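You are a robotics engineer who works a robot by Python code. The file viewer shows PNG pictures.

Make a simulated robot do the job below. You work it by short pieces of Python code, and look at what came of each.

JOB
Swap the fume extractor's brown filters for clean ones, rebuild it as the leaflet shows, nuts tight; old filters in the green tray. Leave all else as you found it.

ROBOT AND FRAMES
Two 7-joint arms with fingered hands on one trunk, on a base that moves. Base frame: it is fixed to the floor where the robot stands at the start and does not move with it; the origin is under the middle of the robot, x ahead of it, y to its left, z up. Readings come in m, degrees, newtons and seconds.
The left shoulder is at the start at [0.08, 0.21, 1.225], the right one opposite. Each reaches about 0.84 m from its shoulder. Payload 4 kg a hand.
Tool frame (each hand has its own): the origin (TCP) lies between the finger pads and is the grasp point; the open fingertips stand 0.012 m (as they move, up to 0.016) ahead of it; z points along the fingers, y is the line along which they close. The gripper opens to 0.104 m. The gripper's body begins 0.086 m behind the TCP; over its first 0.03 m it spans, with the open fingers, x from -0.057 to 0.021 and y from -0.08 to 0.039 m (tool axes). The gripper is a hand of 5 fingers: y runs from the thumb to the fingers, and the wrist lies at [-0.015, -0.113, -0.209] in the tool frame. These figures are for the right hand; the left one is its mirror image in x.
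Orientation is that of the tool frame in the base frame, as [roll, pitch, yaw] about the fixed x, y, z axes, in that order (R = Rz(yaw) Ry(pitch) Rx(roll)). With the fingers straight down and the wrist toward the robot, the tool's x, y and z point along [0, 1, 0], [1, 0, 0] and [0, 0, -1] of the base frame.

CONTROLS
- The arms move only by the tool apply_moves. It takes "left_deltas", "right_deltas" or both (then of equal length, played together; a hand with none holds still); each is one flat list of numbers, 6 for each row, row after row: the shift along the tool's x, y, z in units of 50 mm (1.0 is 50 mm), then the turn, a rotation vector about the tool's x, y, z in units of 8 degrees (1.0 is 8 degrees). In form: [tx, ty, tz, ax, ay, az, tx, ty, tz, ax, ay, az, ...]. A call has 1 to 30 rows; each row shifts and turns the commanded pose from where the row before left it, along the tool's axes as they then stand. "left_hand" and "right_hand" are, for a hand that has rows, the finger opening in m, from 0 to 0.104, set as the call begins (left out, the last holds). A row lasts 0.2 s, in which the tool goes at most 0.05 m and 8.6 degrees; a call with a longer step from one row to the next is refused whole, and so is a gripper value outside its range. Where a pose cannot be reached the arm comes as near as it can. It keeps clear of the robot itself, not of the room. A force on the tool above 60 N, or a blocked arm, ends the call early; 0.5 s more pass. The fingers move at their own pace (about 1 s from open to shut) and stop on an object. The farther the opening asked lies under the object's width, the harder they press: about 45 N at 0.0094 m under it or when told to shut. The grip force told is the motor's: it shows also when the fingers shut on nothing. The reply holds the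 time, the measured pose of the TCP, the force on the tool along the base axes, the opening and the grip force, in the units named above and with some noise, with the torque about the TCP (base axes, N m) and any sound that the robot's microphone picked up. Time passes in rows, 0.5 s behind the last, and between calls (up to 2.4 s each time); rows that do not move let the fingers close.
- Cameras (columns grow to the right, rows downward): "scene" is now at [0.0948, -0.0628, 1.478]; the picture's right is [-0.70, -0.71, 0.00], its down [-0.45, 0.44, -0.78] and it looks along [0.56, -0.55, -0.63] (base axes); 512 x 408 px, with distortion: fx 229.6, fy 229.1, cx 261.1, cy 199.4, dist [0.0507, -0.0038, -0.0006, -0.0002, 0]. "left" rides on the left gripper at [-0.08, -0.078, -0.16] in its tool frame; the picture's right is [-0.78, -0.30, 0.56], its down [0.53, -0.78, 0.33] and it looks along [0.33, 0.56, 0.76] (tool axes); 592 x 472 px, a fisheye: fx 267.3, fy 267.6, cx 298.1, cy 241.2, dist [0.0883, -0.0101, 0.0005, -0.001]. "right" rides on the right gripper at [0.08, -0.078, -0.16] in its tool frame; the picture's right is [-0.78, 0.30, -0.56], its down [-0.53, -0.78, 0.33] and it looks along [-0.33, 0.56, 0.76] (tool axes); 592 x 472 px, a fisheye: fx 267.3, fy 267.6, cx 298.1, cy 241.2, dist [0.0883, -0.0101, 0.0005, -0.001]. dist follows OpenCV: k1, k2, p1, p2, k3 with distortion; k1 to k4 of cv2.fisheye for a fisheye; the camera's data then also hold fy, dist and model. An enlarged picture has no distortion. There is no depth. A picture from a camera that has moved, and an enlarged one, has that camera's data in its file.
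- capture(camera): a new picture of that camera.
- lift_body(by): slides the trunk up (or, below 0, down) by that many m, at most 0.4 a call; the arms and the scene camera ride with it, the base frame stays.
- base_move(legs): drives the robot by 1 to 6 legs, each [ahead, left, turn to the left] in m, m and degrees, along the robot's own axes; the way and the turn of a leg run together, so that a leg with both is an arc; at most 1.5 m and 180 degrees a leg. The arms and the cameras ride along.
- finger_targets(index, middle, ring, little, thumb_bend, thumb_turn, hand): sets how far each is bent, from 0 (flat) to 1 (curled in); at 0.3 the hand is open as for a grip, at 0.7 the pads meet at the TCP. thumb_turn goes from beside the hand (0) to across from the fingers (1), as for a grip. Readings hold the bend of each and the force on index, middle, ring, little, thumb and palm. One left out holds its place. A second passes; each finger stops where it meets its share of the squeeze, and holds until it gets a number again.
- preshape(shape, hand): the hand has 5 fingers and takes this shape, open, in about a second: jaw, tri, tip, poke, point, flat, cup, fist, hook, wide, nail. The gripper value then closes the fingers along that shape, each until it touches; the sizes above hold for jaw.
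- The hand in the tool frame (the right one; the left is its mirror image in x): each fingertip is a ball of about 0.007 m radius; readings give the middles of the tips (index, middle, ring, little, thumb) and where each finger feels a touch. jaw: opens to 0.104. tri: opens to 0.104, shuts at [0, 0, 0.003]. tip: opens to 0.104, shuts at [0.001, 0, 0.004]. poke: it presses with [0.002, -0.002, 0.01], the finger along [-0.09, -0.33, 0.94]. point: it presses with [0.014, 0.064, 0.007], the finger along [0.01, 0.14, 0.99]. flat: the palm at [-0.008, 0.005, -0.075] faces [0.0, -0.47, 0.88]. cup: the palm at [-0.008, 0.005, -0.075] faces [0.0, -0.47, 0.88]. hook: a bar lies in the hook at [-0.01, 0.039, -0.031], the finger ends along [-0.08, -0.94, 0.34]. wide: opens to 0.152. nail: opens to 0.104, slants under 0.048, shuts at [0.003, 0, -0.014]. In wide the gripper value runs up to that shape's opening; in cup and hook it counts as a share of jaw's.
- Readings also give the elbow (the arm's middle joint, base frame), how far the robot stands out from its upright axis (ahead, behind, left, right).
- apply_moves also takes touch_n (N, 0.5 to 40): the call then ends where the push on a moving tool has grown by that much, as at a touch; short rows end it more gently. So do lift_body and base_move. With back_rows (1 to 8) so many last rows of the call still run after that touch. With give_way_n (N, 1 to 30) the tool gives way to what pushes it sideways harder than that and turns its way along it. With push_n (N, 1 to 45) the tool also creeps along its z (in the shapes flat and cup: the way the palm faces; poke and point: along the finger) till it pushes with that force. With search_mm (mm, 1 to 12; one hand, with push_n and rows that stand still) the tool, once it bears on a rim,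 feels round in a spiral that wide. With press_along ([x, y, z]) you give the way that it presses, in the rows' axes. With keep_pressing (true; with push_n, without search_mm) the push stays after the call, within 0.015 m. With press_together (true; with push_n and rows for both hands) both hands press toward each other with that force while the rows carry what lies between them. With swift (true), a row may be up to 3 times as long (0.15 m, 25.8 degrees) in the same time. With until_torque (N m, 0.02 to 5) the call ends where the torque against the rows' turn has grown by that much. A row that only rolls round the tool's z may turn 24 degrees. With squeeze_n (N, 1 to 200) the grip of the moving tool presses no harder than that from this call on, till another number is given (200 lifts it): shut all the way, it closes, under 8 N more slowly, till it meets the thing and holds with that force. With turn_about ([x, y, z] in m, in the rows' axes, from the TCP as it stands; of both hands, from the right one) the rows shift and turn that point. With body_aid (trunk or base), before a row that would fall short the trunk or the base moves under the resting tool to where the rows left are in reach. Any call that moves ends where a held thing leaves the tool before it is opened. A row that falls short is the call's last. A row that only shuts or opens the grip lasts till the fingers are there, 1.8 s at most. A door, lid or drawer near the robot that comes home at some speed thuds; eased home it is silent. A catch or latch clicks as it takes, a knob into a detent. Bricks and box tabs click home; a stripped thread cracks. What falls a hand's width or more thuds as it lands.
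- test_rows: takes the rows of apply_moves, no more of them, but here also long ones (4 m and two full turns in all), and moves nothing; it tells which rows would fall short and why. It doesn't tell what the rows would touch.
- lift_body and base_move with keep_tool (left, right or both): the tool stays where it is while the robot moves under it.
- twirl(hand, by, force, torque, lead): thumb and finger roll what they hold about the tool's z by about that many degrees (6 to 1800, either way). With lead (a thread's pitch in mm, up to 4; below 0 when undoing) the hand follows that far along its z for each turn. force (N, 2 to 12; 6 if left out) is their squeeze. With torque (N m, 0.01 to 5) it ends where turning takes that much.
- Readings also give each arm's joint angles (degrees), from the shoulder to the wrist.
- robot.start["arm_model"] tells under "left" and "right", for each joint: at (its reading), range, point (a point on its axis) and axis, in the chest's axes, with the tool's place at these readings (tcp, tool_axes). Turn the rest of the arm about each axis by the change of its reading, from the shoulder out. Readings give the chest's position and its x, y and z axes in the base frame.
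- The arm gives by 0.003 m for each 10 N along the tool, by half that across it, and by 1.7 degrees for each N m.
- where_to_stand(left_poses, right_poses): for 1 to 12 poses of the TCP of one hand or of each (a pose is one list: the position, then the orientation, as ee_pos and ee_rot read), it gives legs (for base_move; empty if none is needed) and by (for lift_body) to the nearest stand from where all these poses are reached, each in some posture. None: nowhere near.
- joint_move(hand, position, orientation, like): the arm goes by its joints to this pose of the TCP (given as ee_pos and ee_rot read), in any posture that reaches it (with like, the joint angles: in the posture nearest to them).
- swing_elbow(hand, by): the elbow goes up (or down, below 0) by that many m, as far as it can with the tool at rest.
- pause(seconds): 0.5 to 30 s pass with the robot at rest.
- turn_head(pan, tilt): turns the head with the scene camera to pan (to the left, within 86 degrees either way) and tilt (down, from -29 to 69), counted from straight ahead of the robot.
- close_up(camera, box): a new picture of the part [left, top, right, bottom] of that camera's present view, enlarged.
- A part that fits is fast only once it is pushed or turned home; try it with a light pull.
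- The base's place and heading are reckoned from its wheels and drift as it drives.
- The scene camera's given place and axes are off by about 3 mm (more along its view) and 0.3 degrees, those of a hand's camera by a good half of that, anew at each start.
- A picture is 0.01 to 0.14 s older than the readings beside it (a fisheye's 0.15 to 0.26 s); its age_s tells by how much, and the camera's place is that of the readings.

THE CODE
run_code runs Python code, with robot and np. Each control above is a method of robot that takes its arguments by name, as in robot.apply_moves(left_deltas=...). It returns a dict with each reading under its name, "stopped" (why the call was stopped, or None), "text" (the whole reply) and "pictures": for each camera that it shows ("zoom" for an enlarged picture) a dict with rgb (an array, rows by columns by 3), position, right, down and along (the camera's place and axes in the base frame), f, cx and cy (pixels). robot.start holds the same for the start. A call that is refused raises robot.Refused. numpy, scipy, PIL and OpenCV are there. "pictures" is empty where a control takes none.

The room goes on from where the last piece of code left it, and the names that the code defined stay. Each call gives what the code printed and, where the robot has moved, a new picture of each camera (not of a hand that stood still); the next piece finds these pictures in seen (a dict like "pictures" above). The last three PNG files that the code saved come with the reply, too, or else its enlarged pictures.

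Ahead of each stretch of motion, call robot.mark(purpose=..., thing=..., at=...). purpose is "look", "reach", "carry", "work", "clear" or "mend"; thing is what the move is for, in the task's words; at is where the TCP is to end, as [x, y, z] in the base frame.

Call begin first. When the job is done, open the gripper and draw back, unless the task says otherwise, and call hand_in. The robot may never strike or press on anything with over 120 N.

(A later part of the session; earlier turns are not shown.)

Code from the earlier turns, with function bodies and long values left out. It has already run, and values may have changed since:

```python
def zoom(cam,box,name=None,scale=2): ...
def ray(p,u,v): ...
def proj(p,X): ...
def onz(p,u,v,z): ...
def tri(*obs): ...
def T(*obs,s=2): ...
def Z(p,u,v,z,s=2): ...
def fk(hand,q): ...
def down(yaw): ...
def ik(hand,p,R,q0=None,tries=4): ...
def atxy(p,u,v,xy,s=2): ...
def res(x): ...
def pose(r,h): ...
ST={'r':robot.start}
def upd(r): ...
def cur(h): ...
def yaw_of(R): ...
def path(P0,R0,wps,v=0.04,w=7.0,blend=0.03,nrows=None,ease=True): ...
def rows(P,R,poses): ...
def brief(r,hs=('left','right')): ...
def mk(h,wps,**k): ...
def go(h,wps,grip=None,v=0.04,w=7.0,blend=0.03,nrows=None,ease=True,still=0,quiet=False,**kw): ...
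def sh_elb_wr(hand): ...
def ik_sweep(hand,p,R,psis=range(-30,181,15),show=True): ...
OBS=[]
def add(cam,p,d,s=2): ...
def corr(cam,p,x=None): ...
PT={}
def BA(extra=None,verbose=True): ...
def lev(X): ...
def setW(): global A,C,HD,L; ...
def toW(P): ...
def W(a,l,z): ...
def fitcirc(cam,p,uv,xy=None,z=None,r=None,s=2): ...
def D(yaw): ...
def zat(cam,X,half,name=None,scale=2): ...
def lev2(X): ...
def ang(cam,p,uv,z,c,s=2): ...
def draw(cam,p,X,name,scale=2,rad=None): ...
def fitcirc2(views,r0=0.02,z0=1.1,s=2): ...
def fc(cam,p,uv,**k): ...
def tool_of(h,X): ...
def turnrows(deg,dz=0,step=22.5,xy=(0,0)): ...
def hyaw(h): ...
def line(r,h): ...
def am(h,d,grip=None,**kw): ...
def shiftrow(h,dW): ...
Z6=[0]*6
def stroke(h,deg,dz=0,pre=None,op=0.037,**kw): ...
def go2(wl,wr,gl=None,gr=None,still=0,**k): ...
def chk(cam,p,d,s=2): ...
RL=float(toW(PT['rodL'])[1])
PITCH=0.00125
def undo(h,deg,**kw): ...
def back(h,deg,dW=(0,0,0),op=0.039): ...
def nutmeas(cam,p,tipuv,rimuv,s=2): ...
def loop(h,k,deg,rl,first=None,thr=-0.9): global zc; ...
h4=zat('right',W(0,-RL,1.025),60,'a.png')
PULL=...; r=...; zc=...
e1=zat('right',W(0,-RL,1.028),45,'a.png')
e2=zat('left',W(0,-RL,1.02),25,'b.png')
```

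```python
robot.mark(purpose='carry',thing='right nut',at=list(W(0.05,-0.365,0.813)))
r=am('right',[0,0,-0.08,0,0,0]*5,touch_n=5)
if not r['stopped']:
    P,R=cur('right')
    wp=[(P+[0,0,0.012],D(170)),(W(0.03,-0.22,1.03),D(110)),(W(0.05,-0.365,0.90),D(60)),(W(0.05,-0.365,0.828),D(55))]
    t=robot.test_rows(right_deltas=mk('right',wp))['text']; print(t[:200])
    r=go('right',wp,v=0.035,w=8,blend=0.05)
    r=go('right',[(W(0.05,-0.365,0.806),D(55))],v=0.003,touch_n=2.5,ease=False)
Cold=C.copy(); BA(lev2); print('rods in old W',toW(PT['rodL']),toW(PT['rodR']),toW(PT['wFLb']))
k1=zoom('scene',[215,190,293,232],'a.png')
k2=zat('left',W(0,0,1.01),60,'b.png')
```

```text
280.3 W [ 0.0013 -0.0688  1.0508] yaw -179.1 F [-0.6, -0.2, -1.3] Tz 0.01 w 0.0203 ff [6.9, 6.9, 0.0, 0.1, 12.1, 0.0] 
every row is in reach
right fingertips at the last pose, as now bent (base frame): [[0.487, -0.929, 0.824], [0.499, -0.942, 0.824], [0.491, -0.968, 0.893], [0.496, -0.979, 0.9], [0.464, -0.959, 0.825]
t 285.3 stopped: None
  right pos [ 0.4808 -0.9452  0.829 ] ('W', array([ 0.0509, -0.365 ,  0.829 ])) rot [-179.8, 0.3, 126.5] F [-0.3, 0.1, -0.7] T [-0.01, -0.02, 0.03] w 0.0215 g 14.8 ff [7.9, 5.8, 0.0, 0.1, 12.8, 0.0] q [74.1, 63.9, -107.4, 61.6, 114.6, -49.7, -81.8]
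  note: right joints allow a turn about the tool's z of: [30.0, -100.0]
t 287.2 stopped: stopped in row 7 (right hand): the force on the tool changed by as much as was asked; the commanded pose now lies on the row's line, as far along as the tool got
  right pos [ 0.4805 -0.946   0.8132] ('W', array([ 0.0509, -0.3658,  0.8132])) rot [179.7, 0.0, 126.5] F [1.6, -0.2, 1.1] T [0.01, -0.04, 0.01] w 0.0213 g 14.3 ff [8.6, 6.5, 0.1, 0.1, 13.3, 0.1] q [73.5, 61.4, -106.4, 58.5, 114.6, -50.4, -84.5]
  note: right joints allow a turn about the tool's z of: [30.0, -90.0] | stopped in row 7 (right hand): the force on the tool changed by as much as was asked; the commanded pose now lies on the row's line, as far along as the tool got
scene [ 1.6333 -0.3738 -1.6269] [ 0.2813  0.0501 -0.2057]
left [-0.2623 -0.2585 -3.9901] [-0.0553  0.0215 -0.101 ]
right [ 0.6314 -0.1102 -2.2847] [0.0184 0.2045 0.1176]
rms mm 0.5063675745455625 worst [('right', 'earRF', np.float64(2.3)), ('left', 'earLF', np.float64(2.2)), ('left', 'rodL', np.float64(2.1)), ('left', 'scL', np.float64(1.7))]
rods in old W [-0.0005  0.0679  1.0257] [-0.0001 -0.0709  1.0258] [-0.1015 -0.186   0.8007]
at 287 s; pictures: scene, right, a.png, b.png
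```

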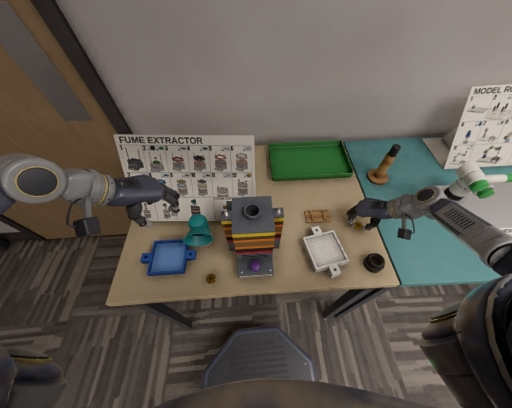

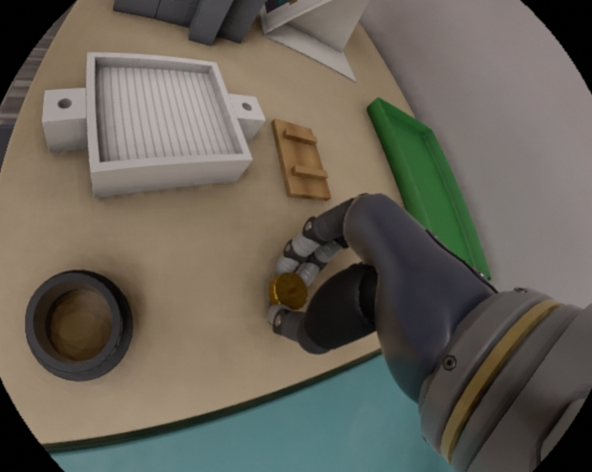

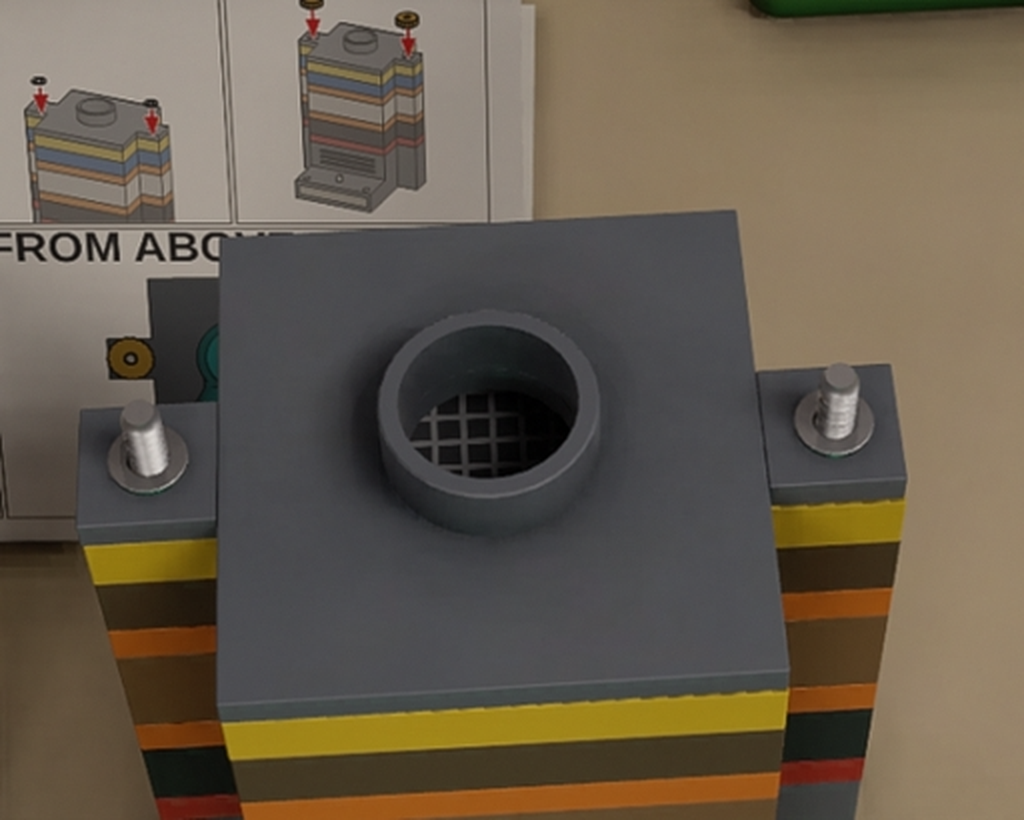

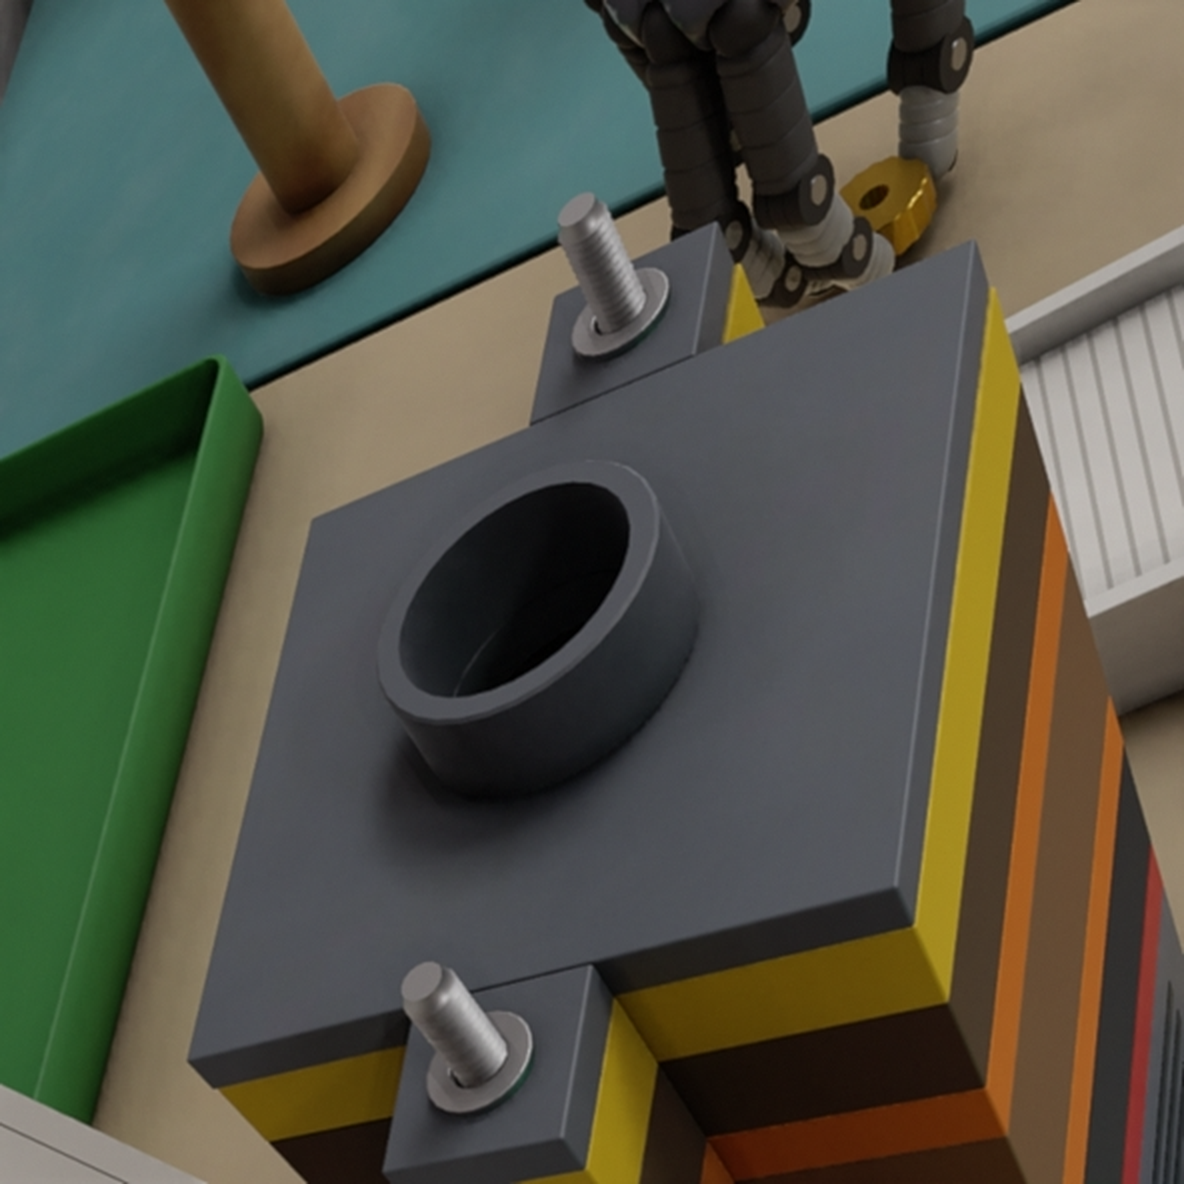

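```python
OBS[:]=[o for o in OBS if not (o[0]=='right' and o[2]=='earRF' and abs(o[3]-123.25)<1) and not (o[0]=='right' and o[2]=='scR' and o[3]<15) and not (o[0]=='right' and o[2]=='rodR' and abs(o[3]-259.75)<.5)]
add('scene',k1,dict(rodL=(138,414),rodR=(841,378)))
add('left',k2,dict(rodL=(422,982),rodR=(578,211)))
BA(lev2); print('rods in old W',toW(PT['rodL']),toW(PT['rodR']),toW(PT['wFLb']))
col=fitcirc2([('scene',k1,[(378,405),(405,340),(490,310),(572,338),(600,402),(572,468),(490,497),(408,470)]),('left',k2,[(378,665),(400,712),(470,712),(580,650),(650,560),(655,495),(600,461),(510,490),(410,580)])],z0=1.02); print(col)
NR=cur('right')
robot.mark(purpose='reach',thing='lid',at=list(W(0,0,1.021)))
am('right',Z6*2,0.044)
P,R=cur('right')
wp=[(P+[0,0,0.08],R),(W(0.01,-0.2,1.07),D(40)),(W(0,-0.02,1.075),D(30)),(W(0,0,1.05),D(30))]
print(robot.test_rows(right_deltas=mk('right',wp))['text'][:200])
r=go('right',wp,grip=0.066,v=0.035,blend=0.05,still=1)
k3=zat('right',W(0,0,1.01),110,'a.png')
```

```text
scene [ 0.9736 -1.6927 -1.0428] [ 0.1991  0.0275 -0.2629]
left [-1.2576 -0.2417 -3.5272] [-0.1506  0.0932 -0.1406]
right [ 0.2486 -1.359  -2.4678] [0.0009 0.1794 0.0928]
rms mm 0.4084134247235098 worst [('scene', 'trFL', np.float64(1.6)), ('right', 'rodR', np.float64(1.3)), ('left', 'wFLb', np.float64(1.2)), ('scene', 'trFR', np.float64(1.1))]
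rods in old W [-0.0004  0.0686  1.0264] [ 0.     -0.0694  1.0269] [-0.1012 -0.1851  0.8016]
(array([-0.0003, -0.    ,  1.0242]), np.float64(0.021601624081793048), np.float64(0.001245976853780112))
288.9 W [ 0.0507 -0.366   0.8129] yaw 55.2 F [0.4, 0.4, -1.0] Tz -0.02 w 0.044 ff [0.1, 0.1, 0.0, 0.0, 0.0, 0.0] 
every row is in reach
right fingertips at the last pose, as now bent (base frame): [[0.577, -0.569, 1.046], [0.58, -0.586, 1.046], [0.548, -0.608, 1.106], [0.549, -0.619, 1.112], [0.521, -0.588, 1.047
t 293.3 stopped: None
  right pos [ 0.5497 -0.5827  1.0492] ('W', array([0.    , 0.0005, 1.0492])) rot [-179.8, 0.2, 101.2] F [0.6, -0.1, -0.3] T [-0.01, 0.03, -0.05] w 0.0645 g 0.0 ff [0.1, 0.0, 0.1, 0.0, 0.1, 0.1] q [29.4, 94.3, -100.6, 116.0, 53.8, -62.1, 70.4]
  note: right joints allow a turn about the tool's z of: [120.0, -210.0]
at 293 s; pictures: scene, right, a.png
```

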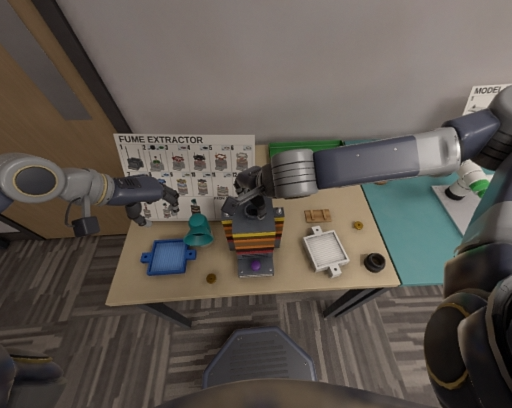

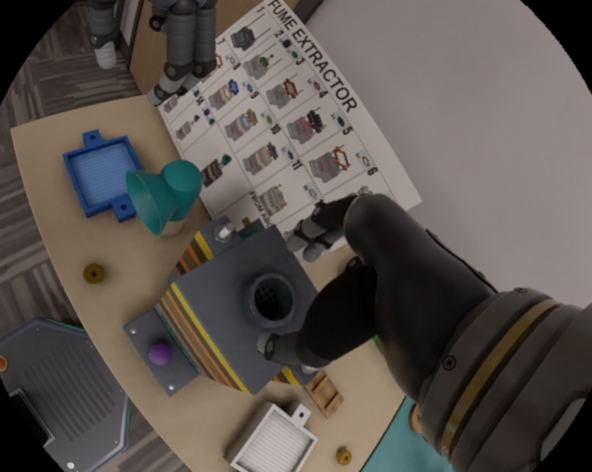

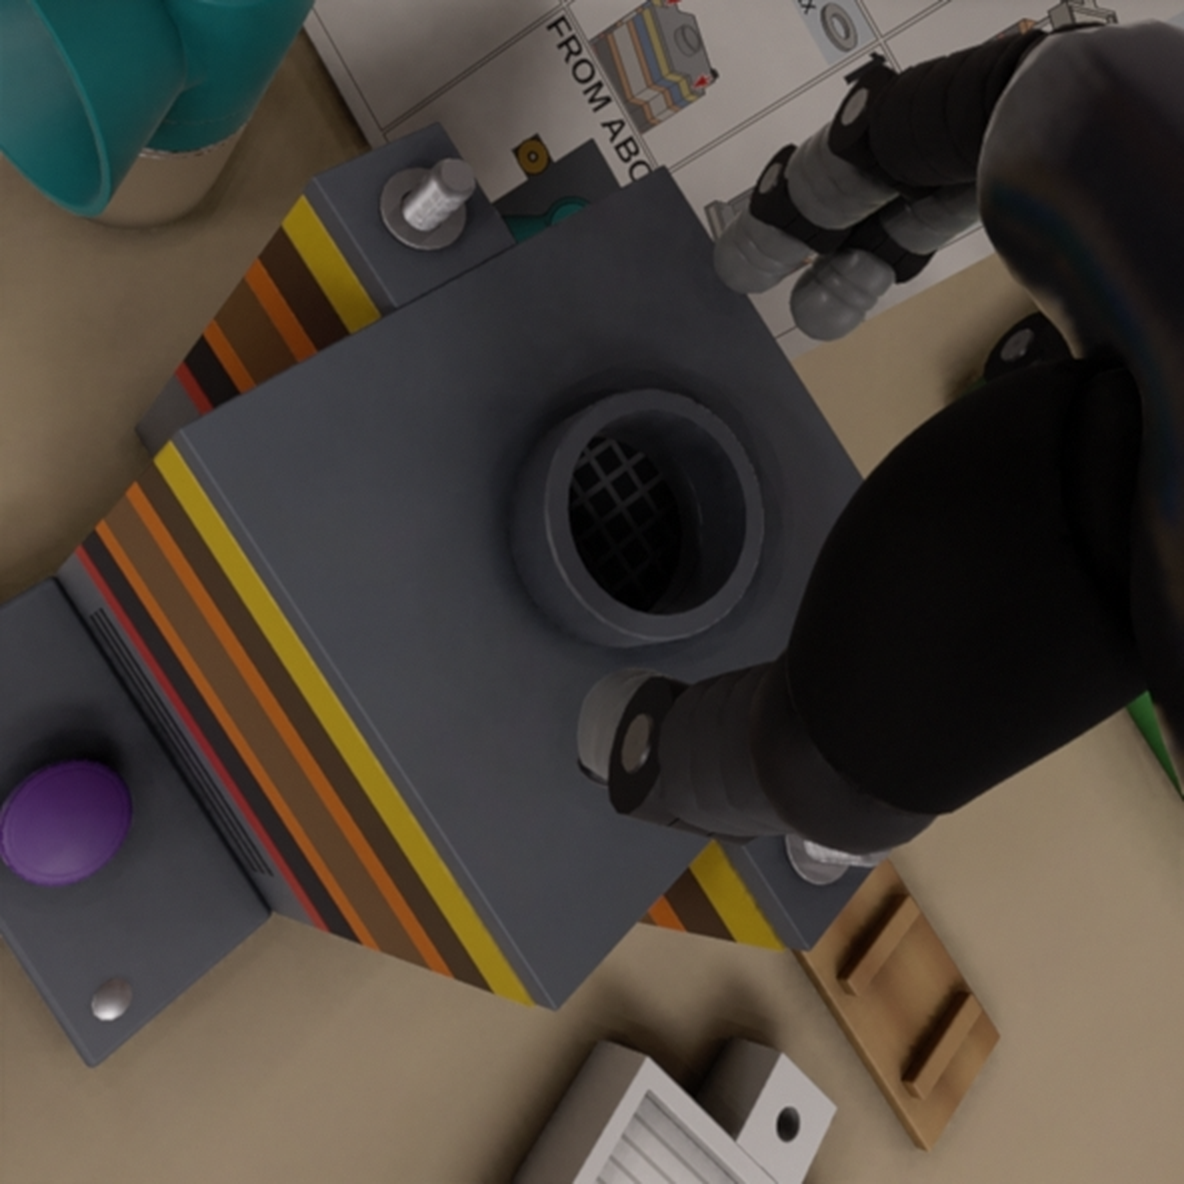

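```python
r=go('right',[(W(-0.0005,0,1.0215),D(30))],v=0.01)
am('right',Z6*2,0.03,squeeze_n=20); print(ST['r']['right_touch'],ST['r']['right_ee_rot'])
LID0=cur('right')
robot.mark(purpose='carry',thing='lid with its washers',at=list(W(0.19,-0.14,0.822)))
r=am('right',[0,0,-0.05,0,0,0]*13+Z6*2,touch_n=8); print(r['right_ee_rot'])
k4=zat('left',W(0,0,1.03),65,'a.png')
k5=zoom('scene',[215,182,293,232],'b.png')
```

```text
t 294.8 stopped: None
  right pos [ 0.5493 -0.5827  1.0202] ('W', array([-0.0003,  0.0004,  1.0202])) rot [180.0, -0.1, 101.3] F [0.1, -0.2, 0.1] T [0.0, -0.02, 0.02] w 0.0645 g 0.1 ff [0.1, 0.1, 0.0, 0.1, 0.0, 0.1] q [29.6, 89.8, -104.5, 115.5, 47.4, -60.6, 72.0]
  note: right joints allow a turn about the tool's z of: [120.0, -30.0]
296.3 W [-0.0007  0.0001  1.0197] yaw 29.7 F [-0.7, 1.1, 0.3] Tz -0.09 w 0.0365 ff [8.1, 9.0, 0.0, 0.0, 17.3, 0.0] 
[[0.008, 0.0201, 0.0034], [-0.0083, 0.0211, 0.0025], None, None, [-0.0002, -0.0207, 0.0025]] [-180.0, -0.2, 101.0]
299.4 W [0.0005 0.0014 1.0542] yaw 29.8 F [-0.4, -0.6, -1.7] Tz 0.02 w 0.0347 ff [8.1, 9.8, 0.0, 0.0, 17.5, 0.1] 
[179.9, -0.3, 101.1]
at 299 s; pictures: scene, right, a.png, b.png
```

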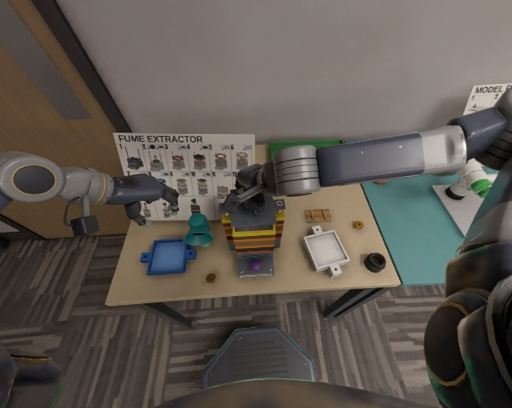

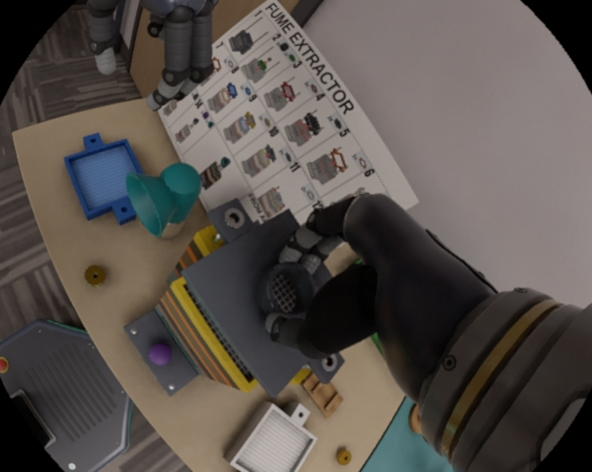

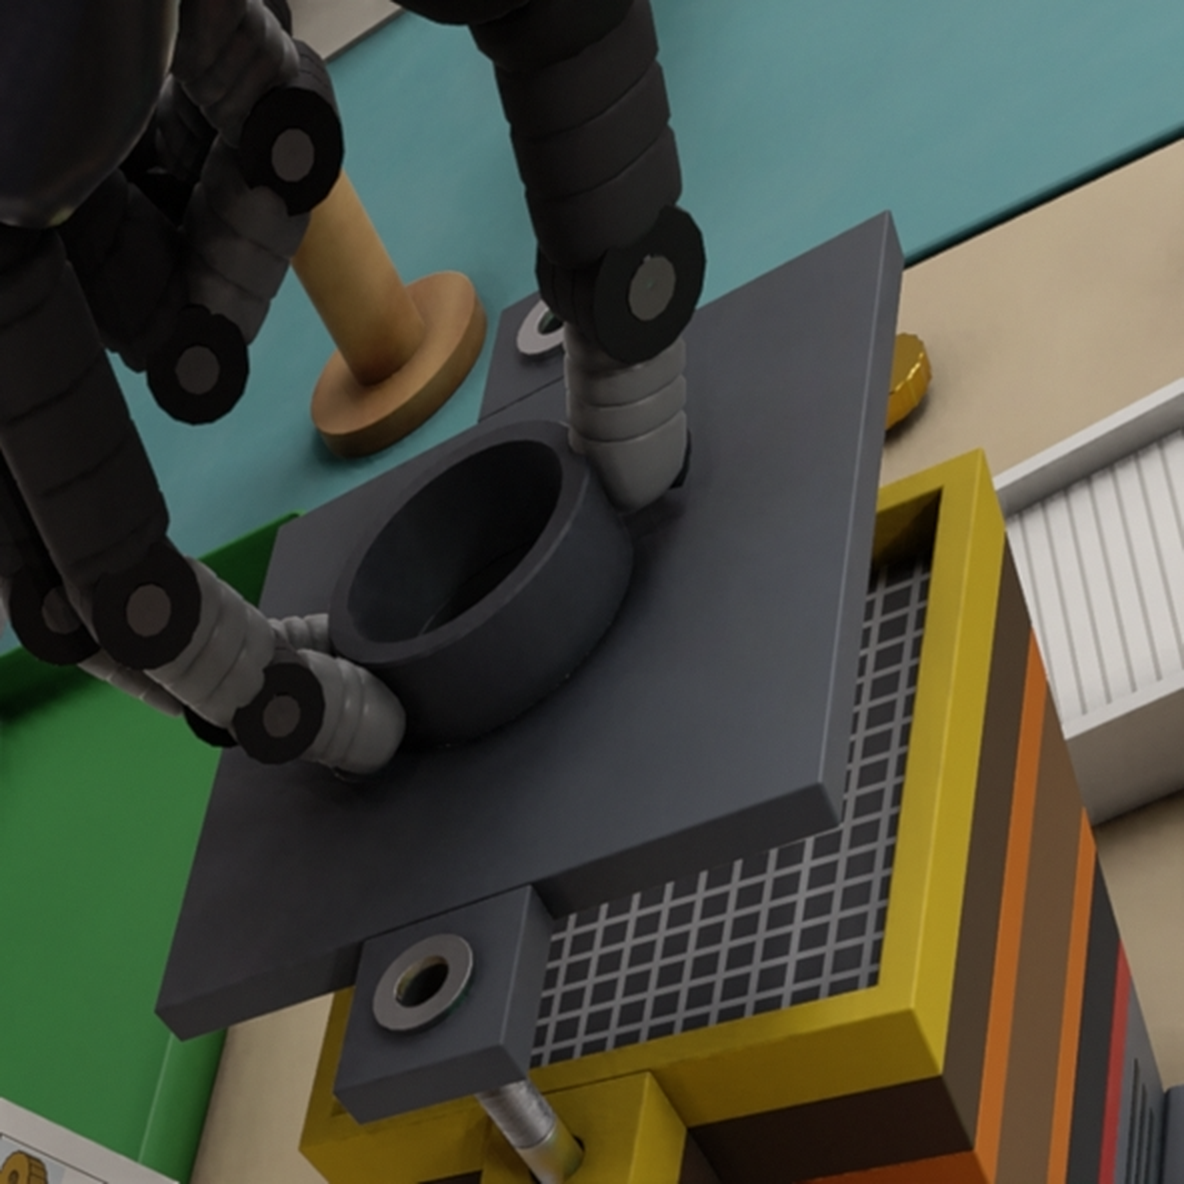

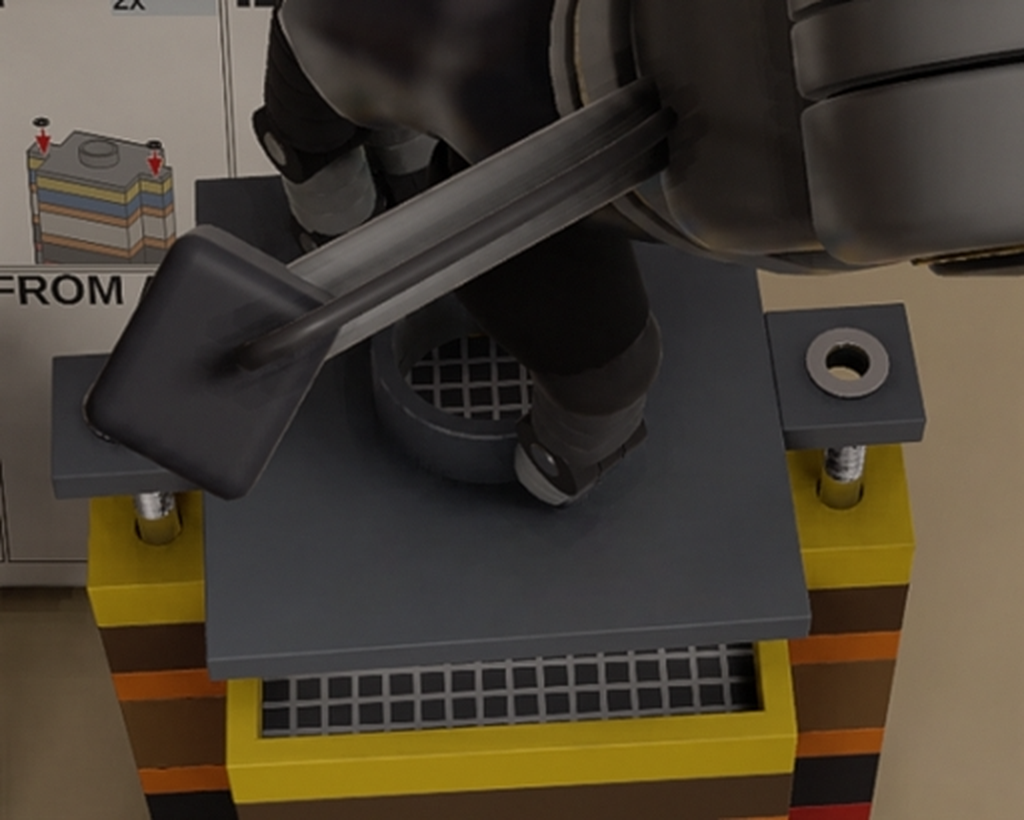

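```python
LIDREF=zat('right',cur('right')[0]+[0,0,-0.014],125,'c.png'); LIDREFP=cur('right')
P,R=cur('right')
wp=[(P+[0,0,0.018],R),(W(0.19,-0.14,1.065),R),(W(0.19,-0.14,0.834),R)]
print(robot.test_rows(right_deltas=mk('right',wp))['text'][:200])
r=go('right',wp,v=0.022,blend=0.04)
r=go('right',[(W(0.19,-0.14,0.813),R)],v=0.002,touch_n=2.5,ease=False)
k6=zat('right',cur('right')[0]+[0,0,-0.014],125,'a.png')
```

```text
every row is in reach
right fingertips at the last pose, as now bent (base frame): [[0.706, -0.764, 0.831], [0.71, -0.782, 0.831], [0.685, -0.803, 0.901], [0.685, -0.815, 0.906], [0.658, -0.783, 0.832
t 304.5 stopped: None
  right pos [ 0.6835 -0.7787  0.8359] ('W', array([ 0.1896, -0.1423,  0.8359])) rot [179.9, -0.4, 101.1] F [-1.8, -0.6, -1.6] T [-0.01, 0.01, 0.01] w 0.0344 g 20.0 ff [8.7, 9.6, 0.0, 0.0, 17.4, 0.0] q [35.5, 67.0, -108.8, 60.4, 73.2, -26.1, 6.8]
  note: right joints allow a turn about the tool's z of: [0.0, 0.0]
t 306.9 stopped: stopped in row 9 (right hand): the force on the tool changed by as much as was asked; the commanded pose now lies on the row's line, as far along as the tool got
  right pos [ 0.6837 -0.7783  0.8201] ('W', array([ 0.1896, -0.1418,  0.8201])) rot [179.9, -0.3, 101.0] F [0.0, 0.0, -1.1] T [0.02, 0.03, 0.0] w 0.0346 g 20.6 ff [8.5, 10.1, 0.1, 0.0, 17.6, 0.0] q [34.5, 65.0, -108.6, 58.0, 73.0, -25.0, 5.5]
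  note: right joints allow a turn about the tool's z of: [0.0, 0.0] | stopped in row 9 (right hand): the force on the tool changed by as much as was asked; the commanded pose now lies on the row's line, as far along as the tool got
at 307 s; pictures: scene, right, c.png, a.png
```

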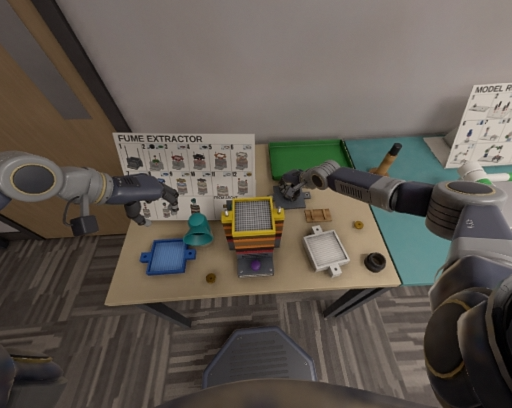

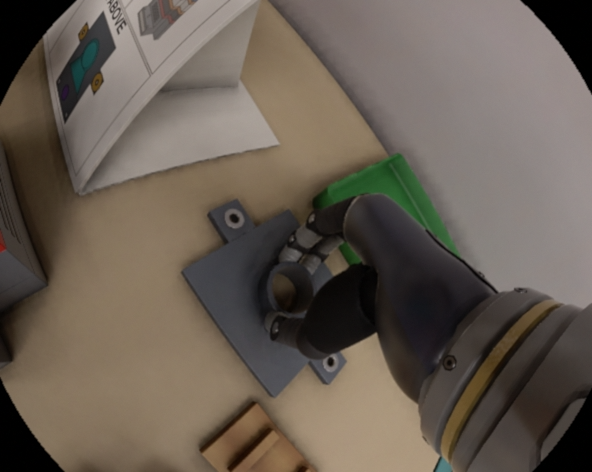

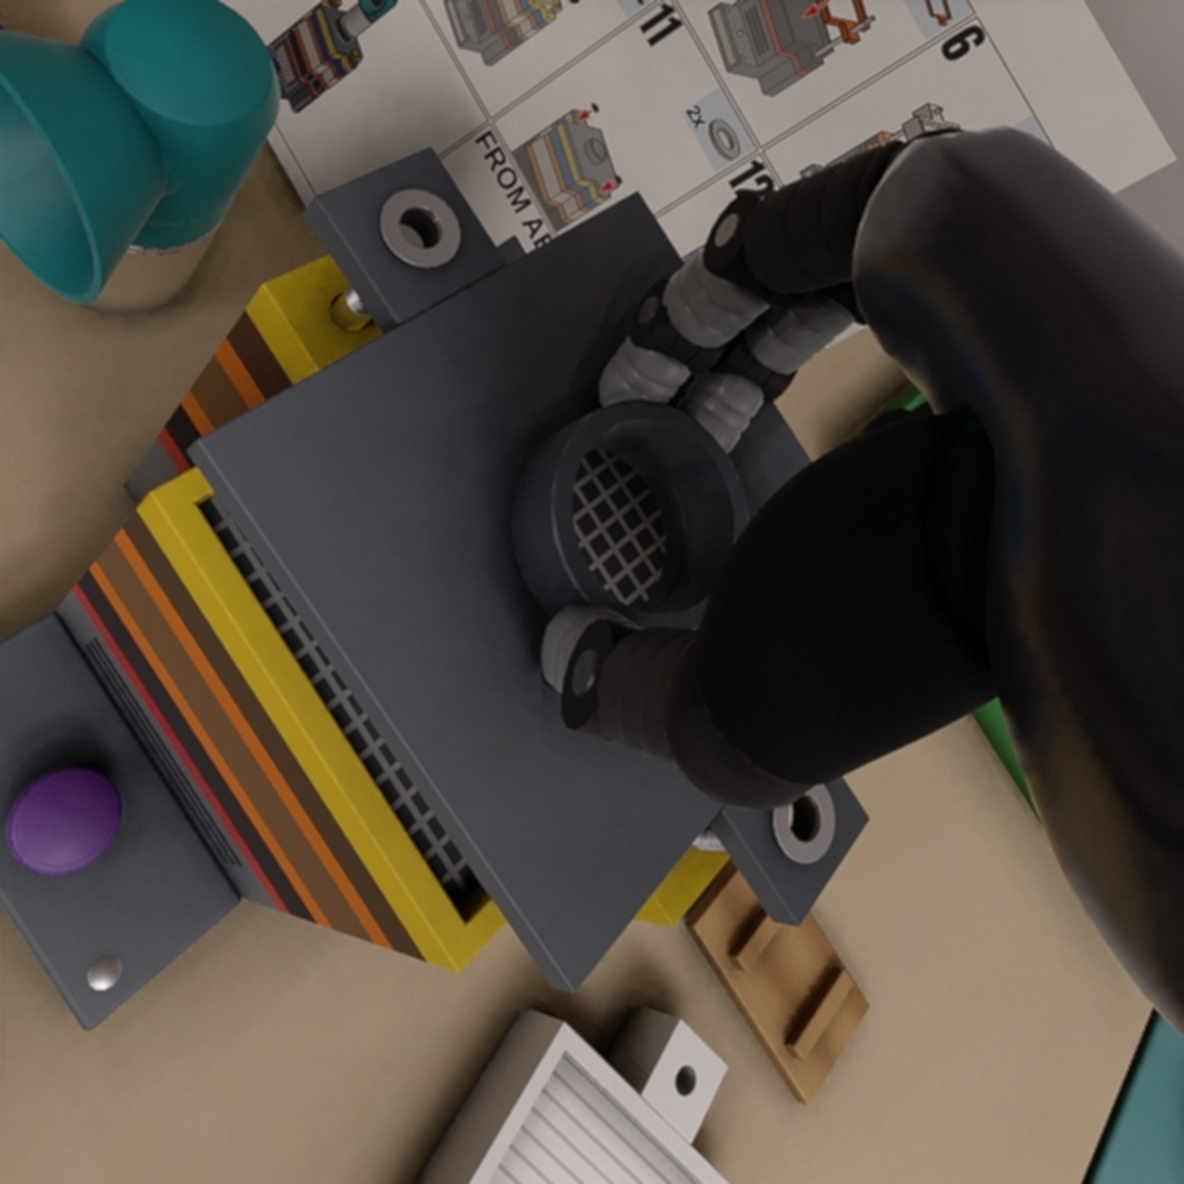

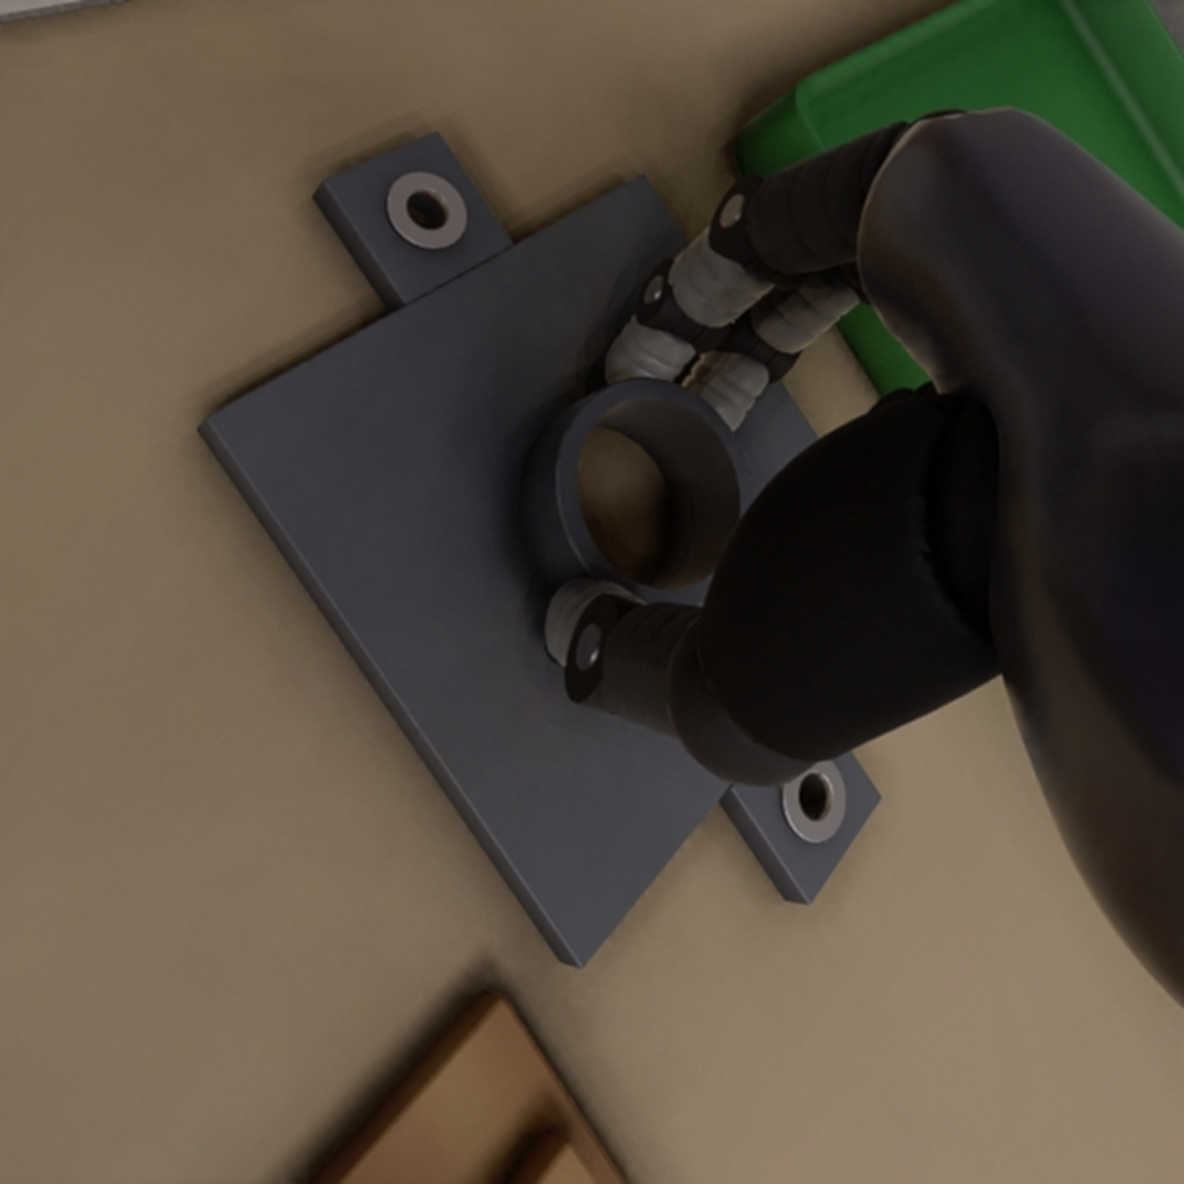

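```python
LID1=cur('right')
robot.mark(purpose='reach',thing='yellow mesh frame',at=list(W(0,0.004,0.993)))
am('right',Z6*2,0.062)
P,R=cur('right')
wp=[(P+[0,0,0.12],R),(W(0.15,-0.12,1.07),D(20)),(W(0,0.004,1.075),D(0))]
r=go('right',wp,v=0.04,blend=0.06)
r=upd(robot.preshape(shape='wide',hand='right')); print(r['right_fingertips'],r['right_gripper_width'])
r=go('right',[(W(0,0.004,1.018),D(0))],grip=0.128,v=0.02,still=1); print(r['right_fingertips'],r['right_bend'])
m1=zat('left',W(0,0,1.01),75,'a.png')
m2=zat('right',W(0,0,1.0),130,'b.png')
```

```text
308.7 W [ 0.1894 -0.1418  0.8201] yaw 29.7 F [-0.6, -0.2, 0.2] Tz 0.02 w 0.061 ff [0.1, 0.1, 0.1, 0.1, 0.1, 0.0] 
t 311.7 stopped: None
  right pos [ 0.5503 -0.5792  1.0745] ('W', array([-0.0005,  0.004 ,  1.0745])) rot [179.9, 0.3, 71.3] F [0.1, 0.5, -0.3] T [0.01, -0.02, 0.0] w 0.061 g 0.1 ff [0.0, 0.1, 0.0, 0.1, 0.1, 0.0] q [16.5, 96.5, -95.7, 113.5, 56.9, -88.7, 101.0]
  note: right joints allow a turn about the tool's z of: [100.0, -240.0]
[[0.0063, 0.0824, -0.0142], [-0.011, 0.082, -0.0114], [-0.0301, 0.0736, -0.0112], [-0.0468, 0.0697, -0.0287], [-0.0007, -0.0835, -0.0141]] 0.1497
t 314.2 stopped: None
  right pos [ 0.5524 -0.5771  1.0179] ('W', array([0.0008, 0.0067, 1.0179])) rot [180.0, 0.3, 71.4] F [-0.2, 0.3, -1.4] T [0.01, 0.01, 0.01] w 0.1263 g 0.1 ff [0.0, 0.0, 0.0, 0.0, 0.1, 0.0] q [15.0, 90.6, -104.0, 112.0, 48.4, -84.9, 105.0]
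  note: right joints allow a turn about the tool's z of: [90.0, -60.0]
[[0.0063, 0.0697, -0.0041], [-0.0108, 0.0707, -0.0032], [-0.0281, 0.0724, -0.0068], [-0.0434, 0.0682, -0.0273], [0.0005, -0.0705, -0.0054]] [0.23, 0.23, 0.22, 0.14, 0.0, 1.0]
at 314 s; pictures: scene, right, a.png, b.png
```

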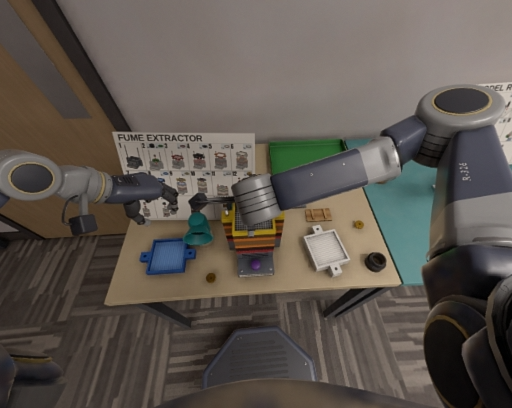

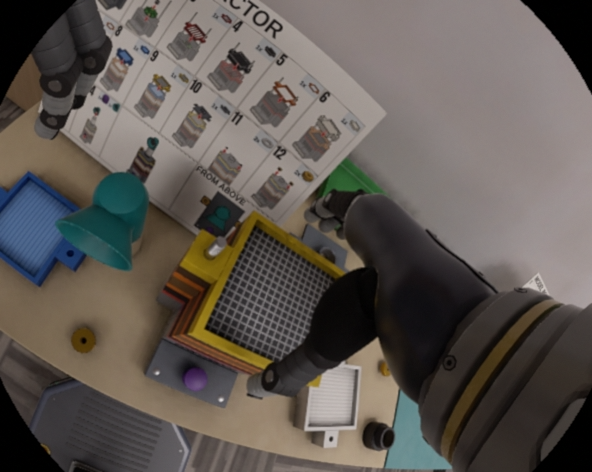

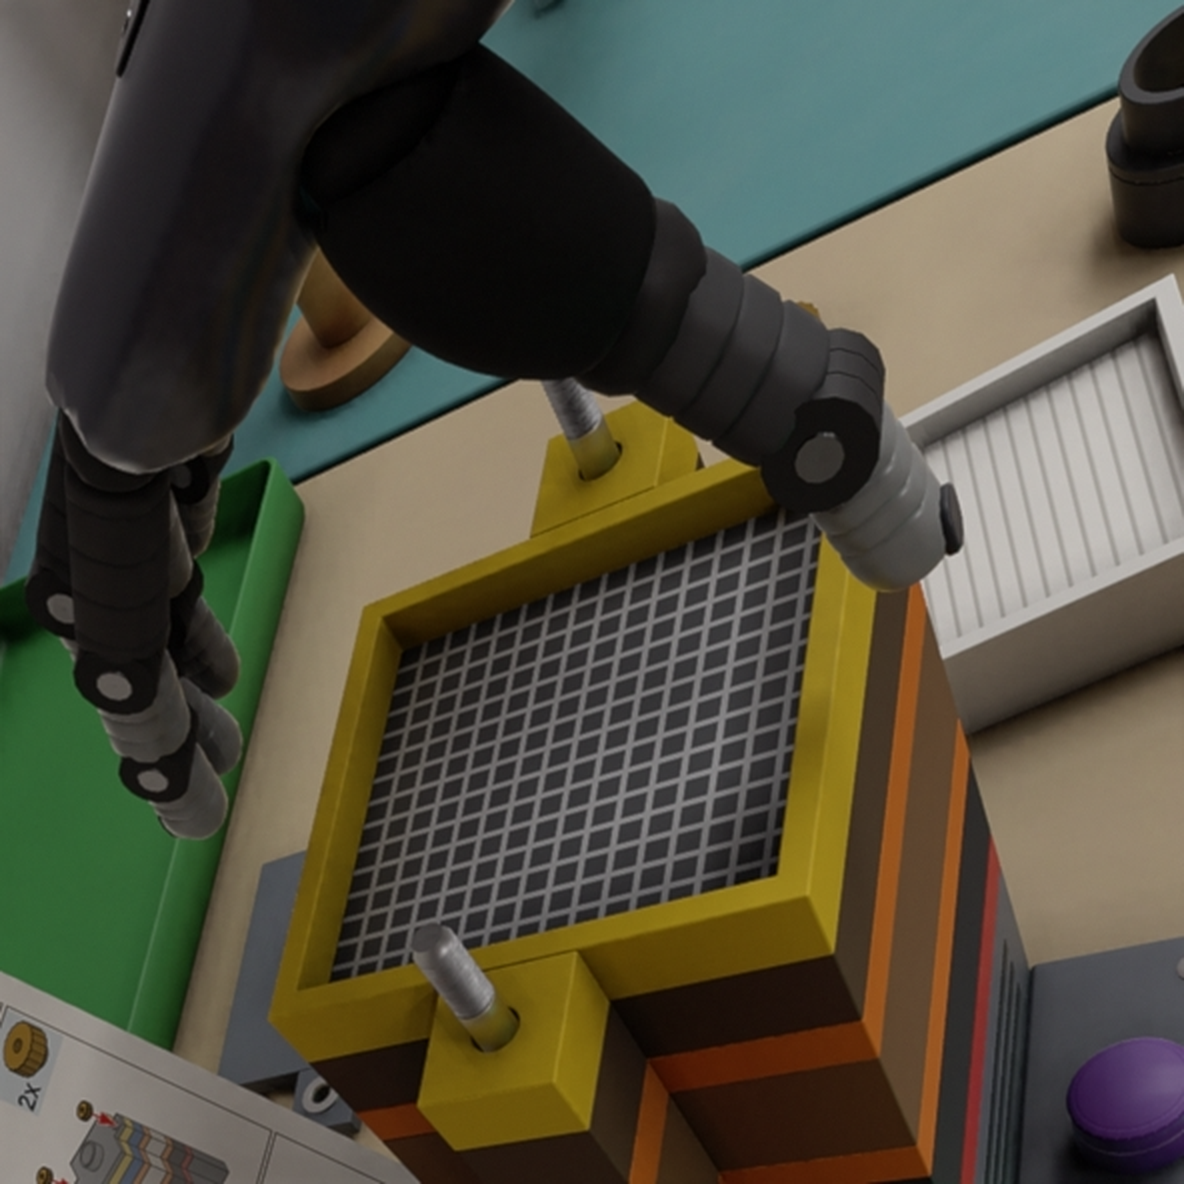

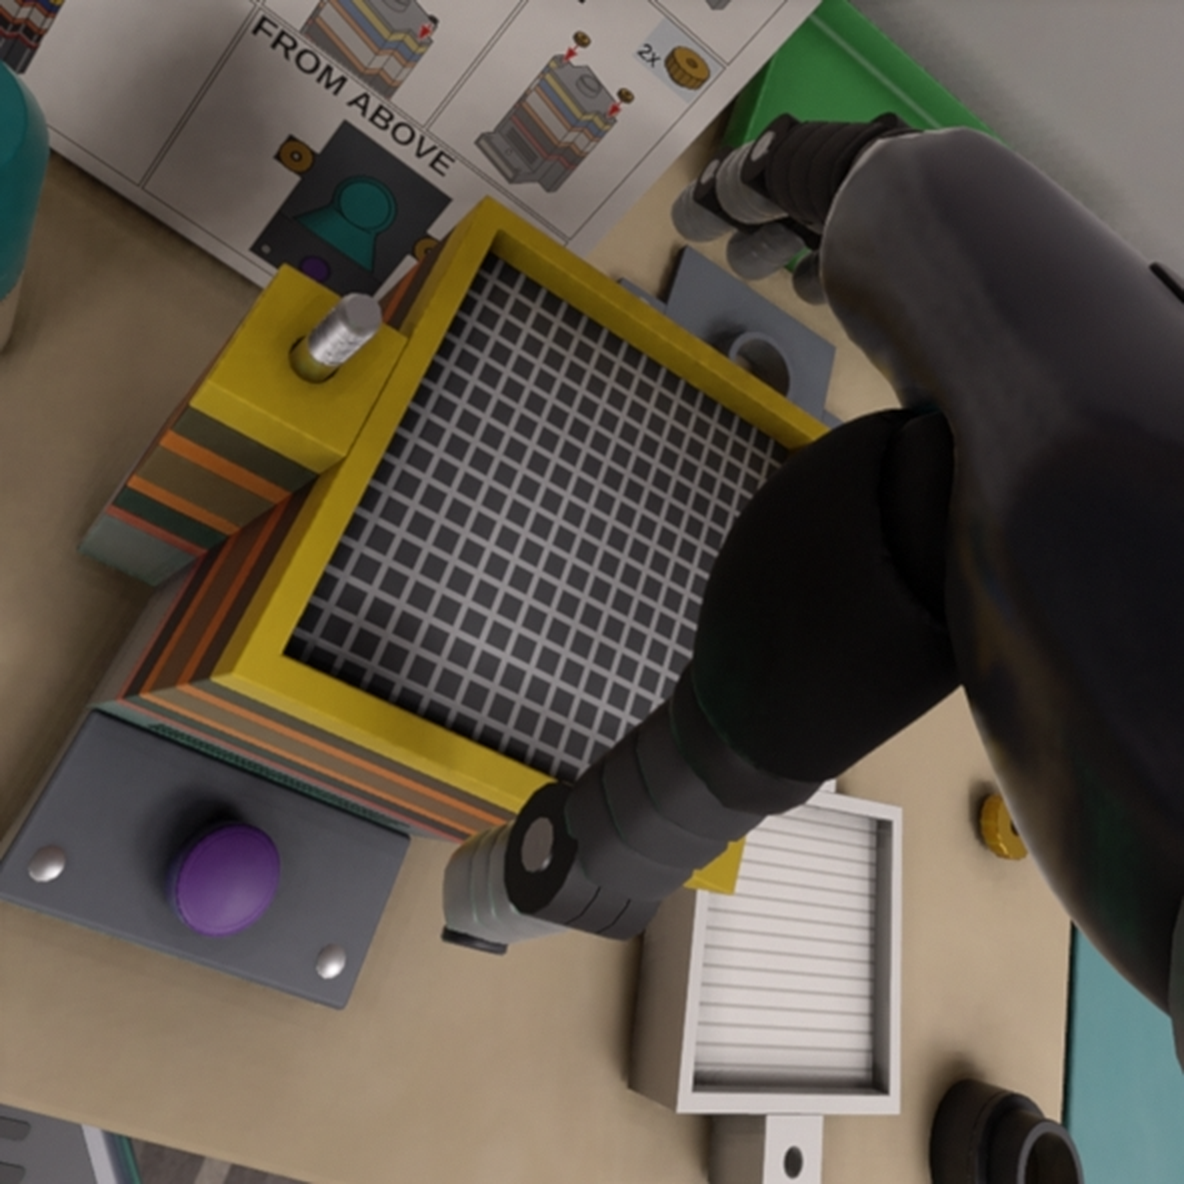

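```python
r=go('right',[(W(0,0.0045,0.993),D(0))],v=0.01)
am('right',Z6*2,0.095,squeeze_n=18); print(ST['r']['right_fingertips'],ST['r']['right_touch'],ST['r']['right_ee_rot'])
Y0=cur('right')
robot.mark(purpose='carry',thing='yellow mesh frame',at=list(W(0.19,-0.335,0.81)))
r=am('right',[0,0,-0.06,0,0,0]*4+Z6*2,touch_n=6); print(r['right_touch'])
m3=zat('left',W(0,0,1.01),75,'a.png')
```

```text
t 315.4 stopped: None
  right pos [ 0.5508 -0.5793  0.994 ] ('W', array([-0.    ,  0.0041,  0.994 ])) rot [-180.0, -0.2, 71.4] F [-1.0, 0.7, -0.2] T [0.02, 0.03, 0.02] w 0.1268 g 0.0 ff [0.1, 0.0, 0.0, 0.0, 0.1, 0.0] q [15.3, 86.9, -108.3, 111.0, 43.2, -82.5, 106.9]
  note: right joints allow a turn about the tool's z of: [90.0, -60.0]
316.7 W [-0.0007  0.0041  0.9968] yaw 0.1 F [1.8, -0.8, 4.1] Tz 0.05 w 0.0998 ff [12.4, 3.7, 4.1, 0.0, 18.7, 0.0] 
[[0.0065, 0.0616, 0.0015], [-0.0116, 0.0601, 0.0024], [-0.0281, 0.0601, -0.0018], [-0.0421, 0.0534, -0.0176], [0.0004, -0.061, 0.0012]] [[0.0072, 0.0555, -0.0041], [-0.0111, 0.055, 0.0035], [-0.0282, 0.0547, -0.0008], None, [0.0013, -0.055, -0.0042]] [179.9, -0.2, 71.4]
318.1 W [0.0001 0.004  1.0056] yaw 0.3 F [1.1, 0.0, -1.6] Tz 0.04 w 0.1052 ff [11.6, 3.6, 3.9, 0.0, 18.3, 0.1] 
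[[0.0073, 0.0552, -0.0028], [-0.0105, 0.0547, 0.0029], [-0.0268, 0.0548, 0.0003], None, [0.0006, -0.0552, -0.0031]]
at 318 s; pictures: scene, right, a.png
```

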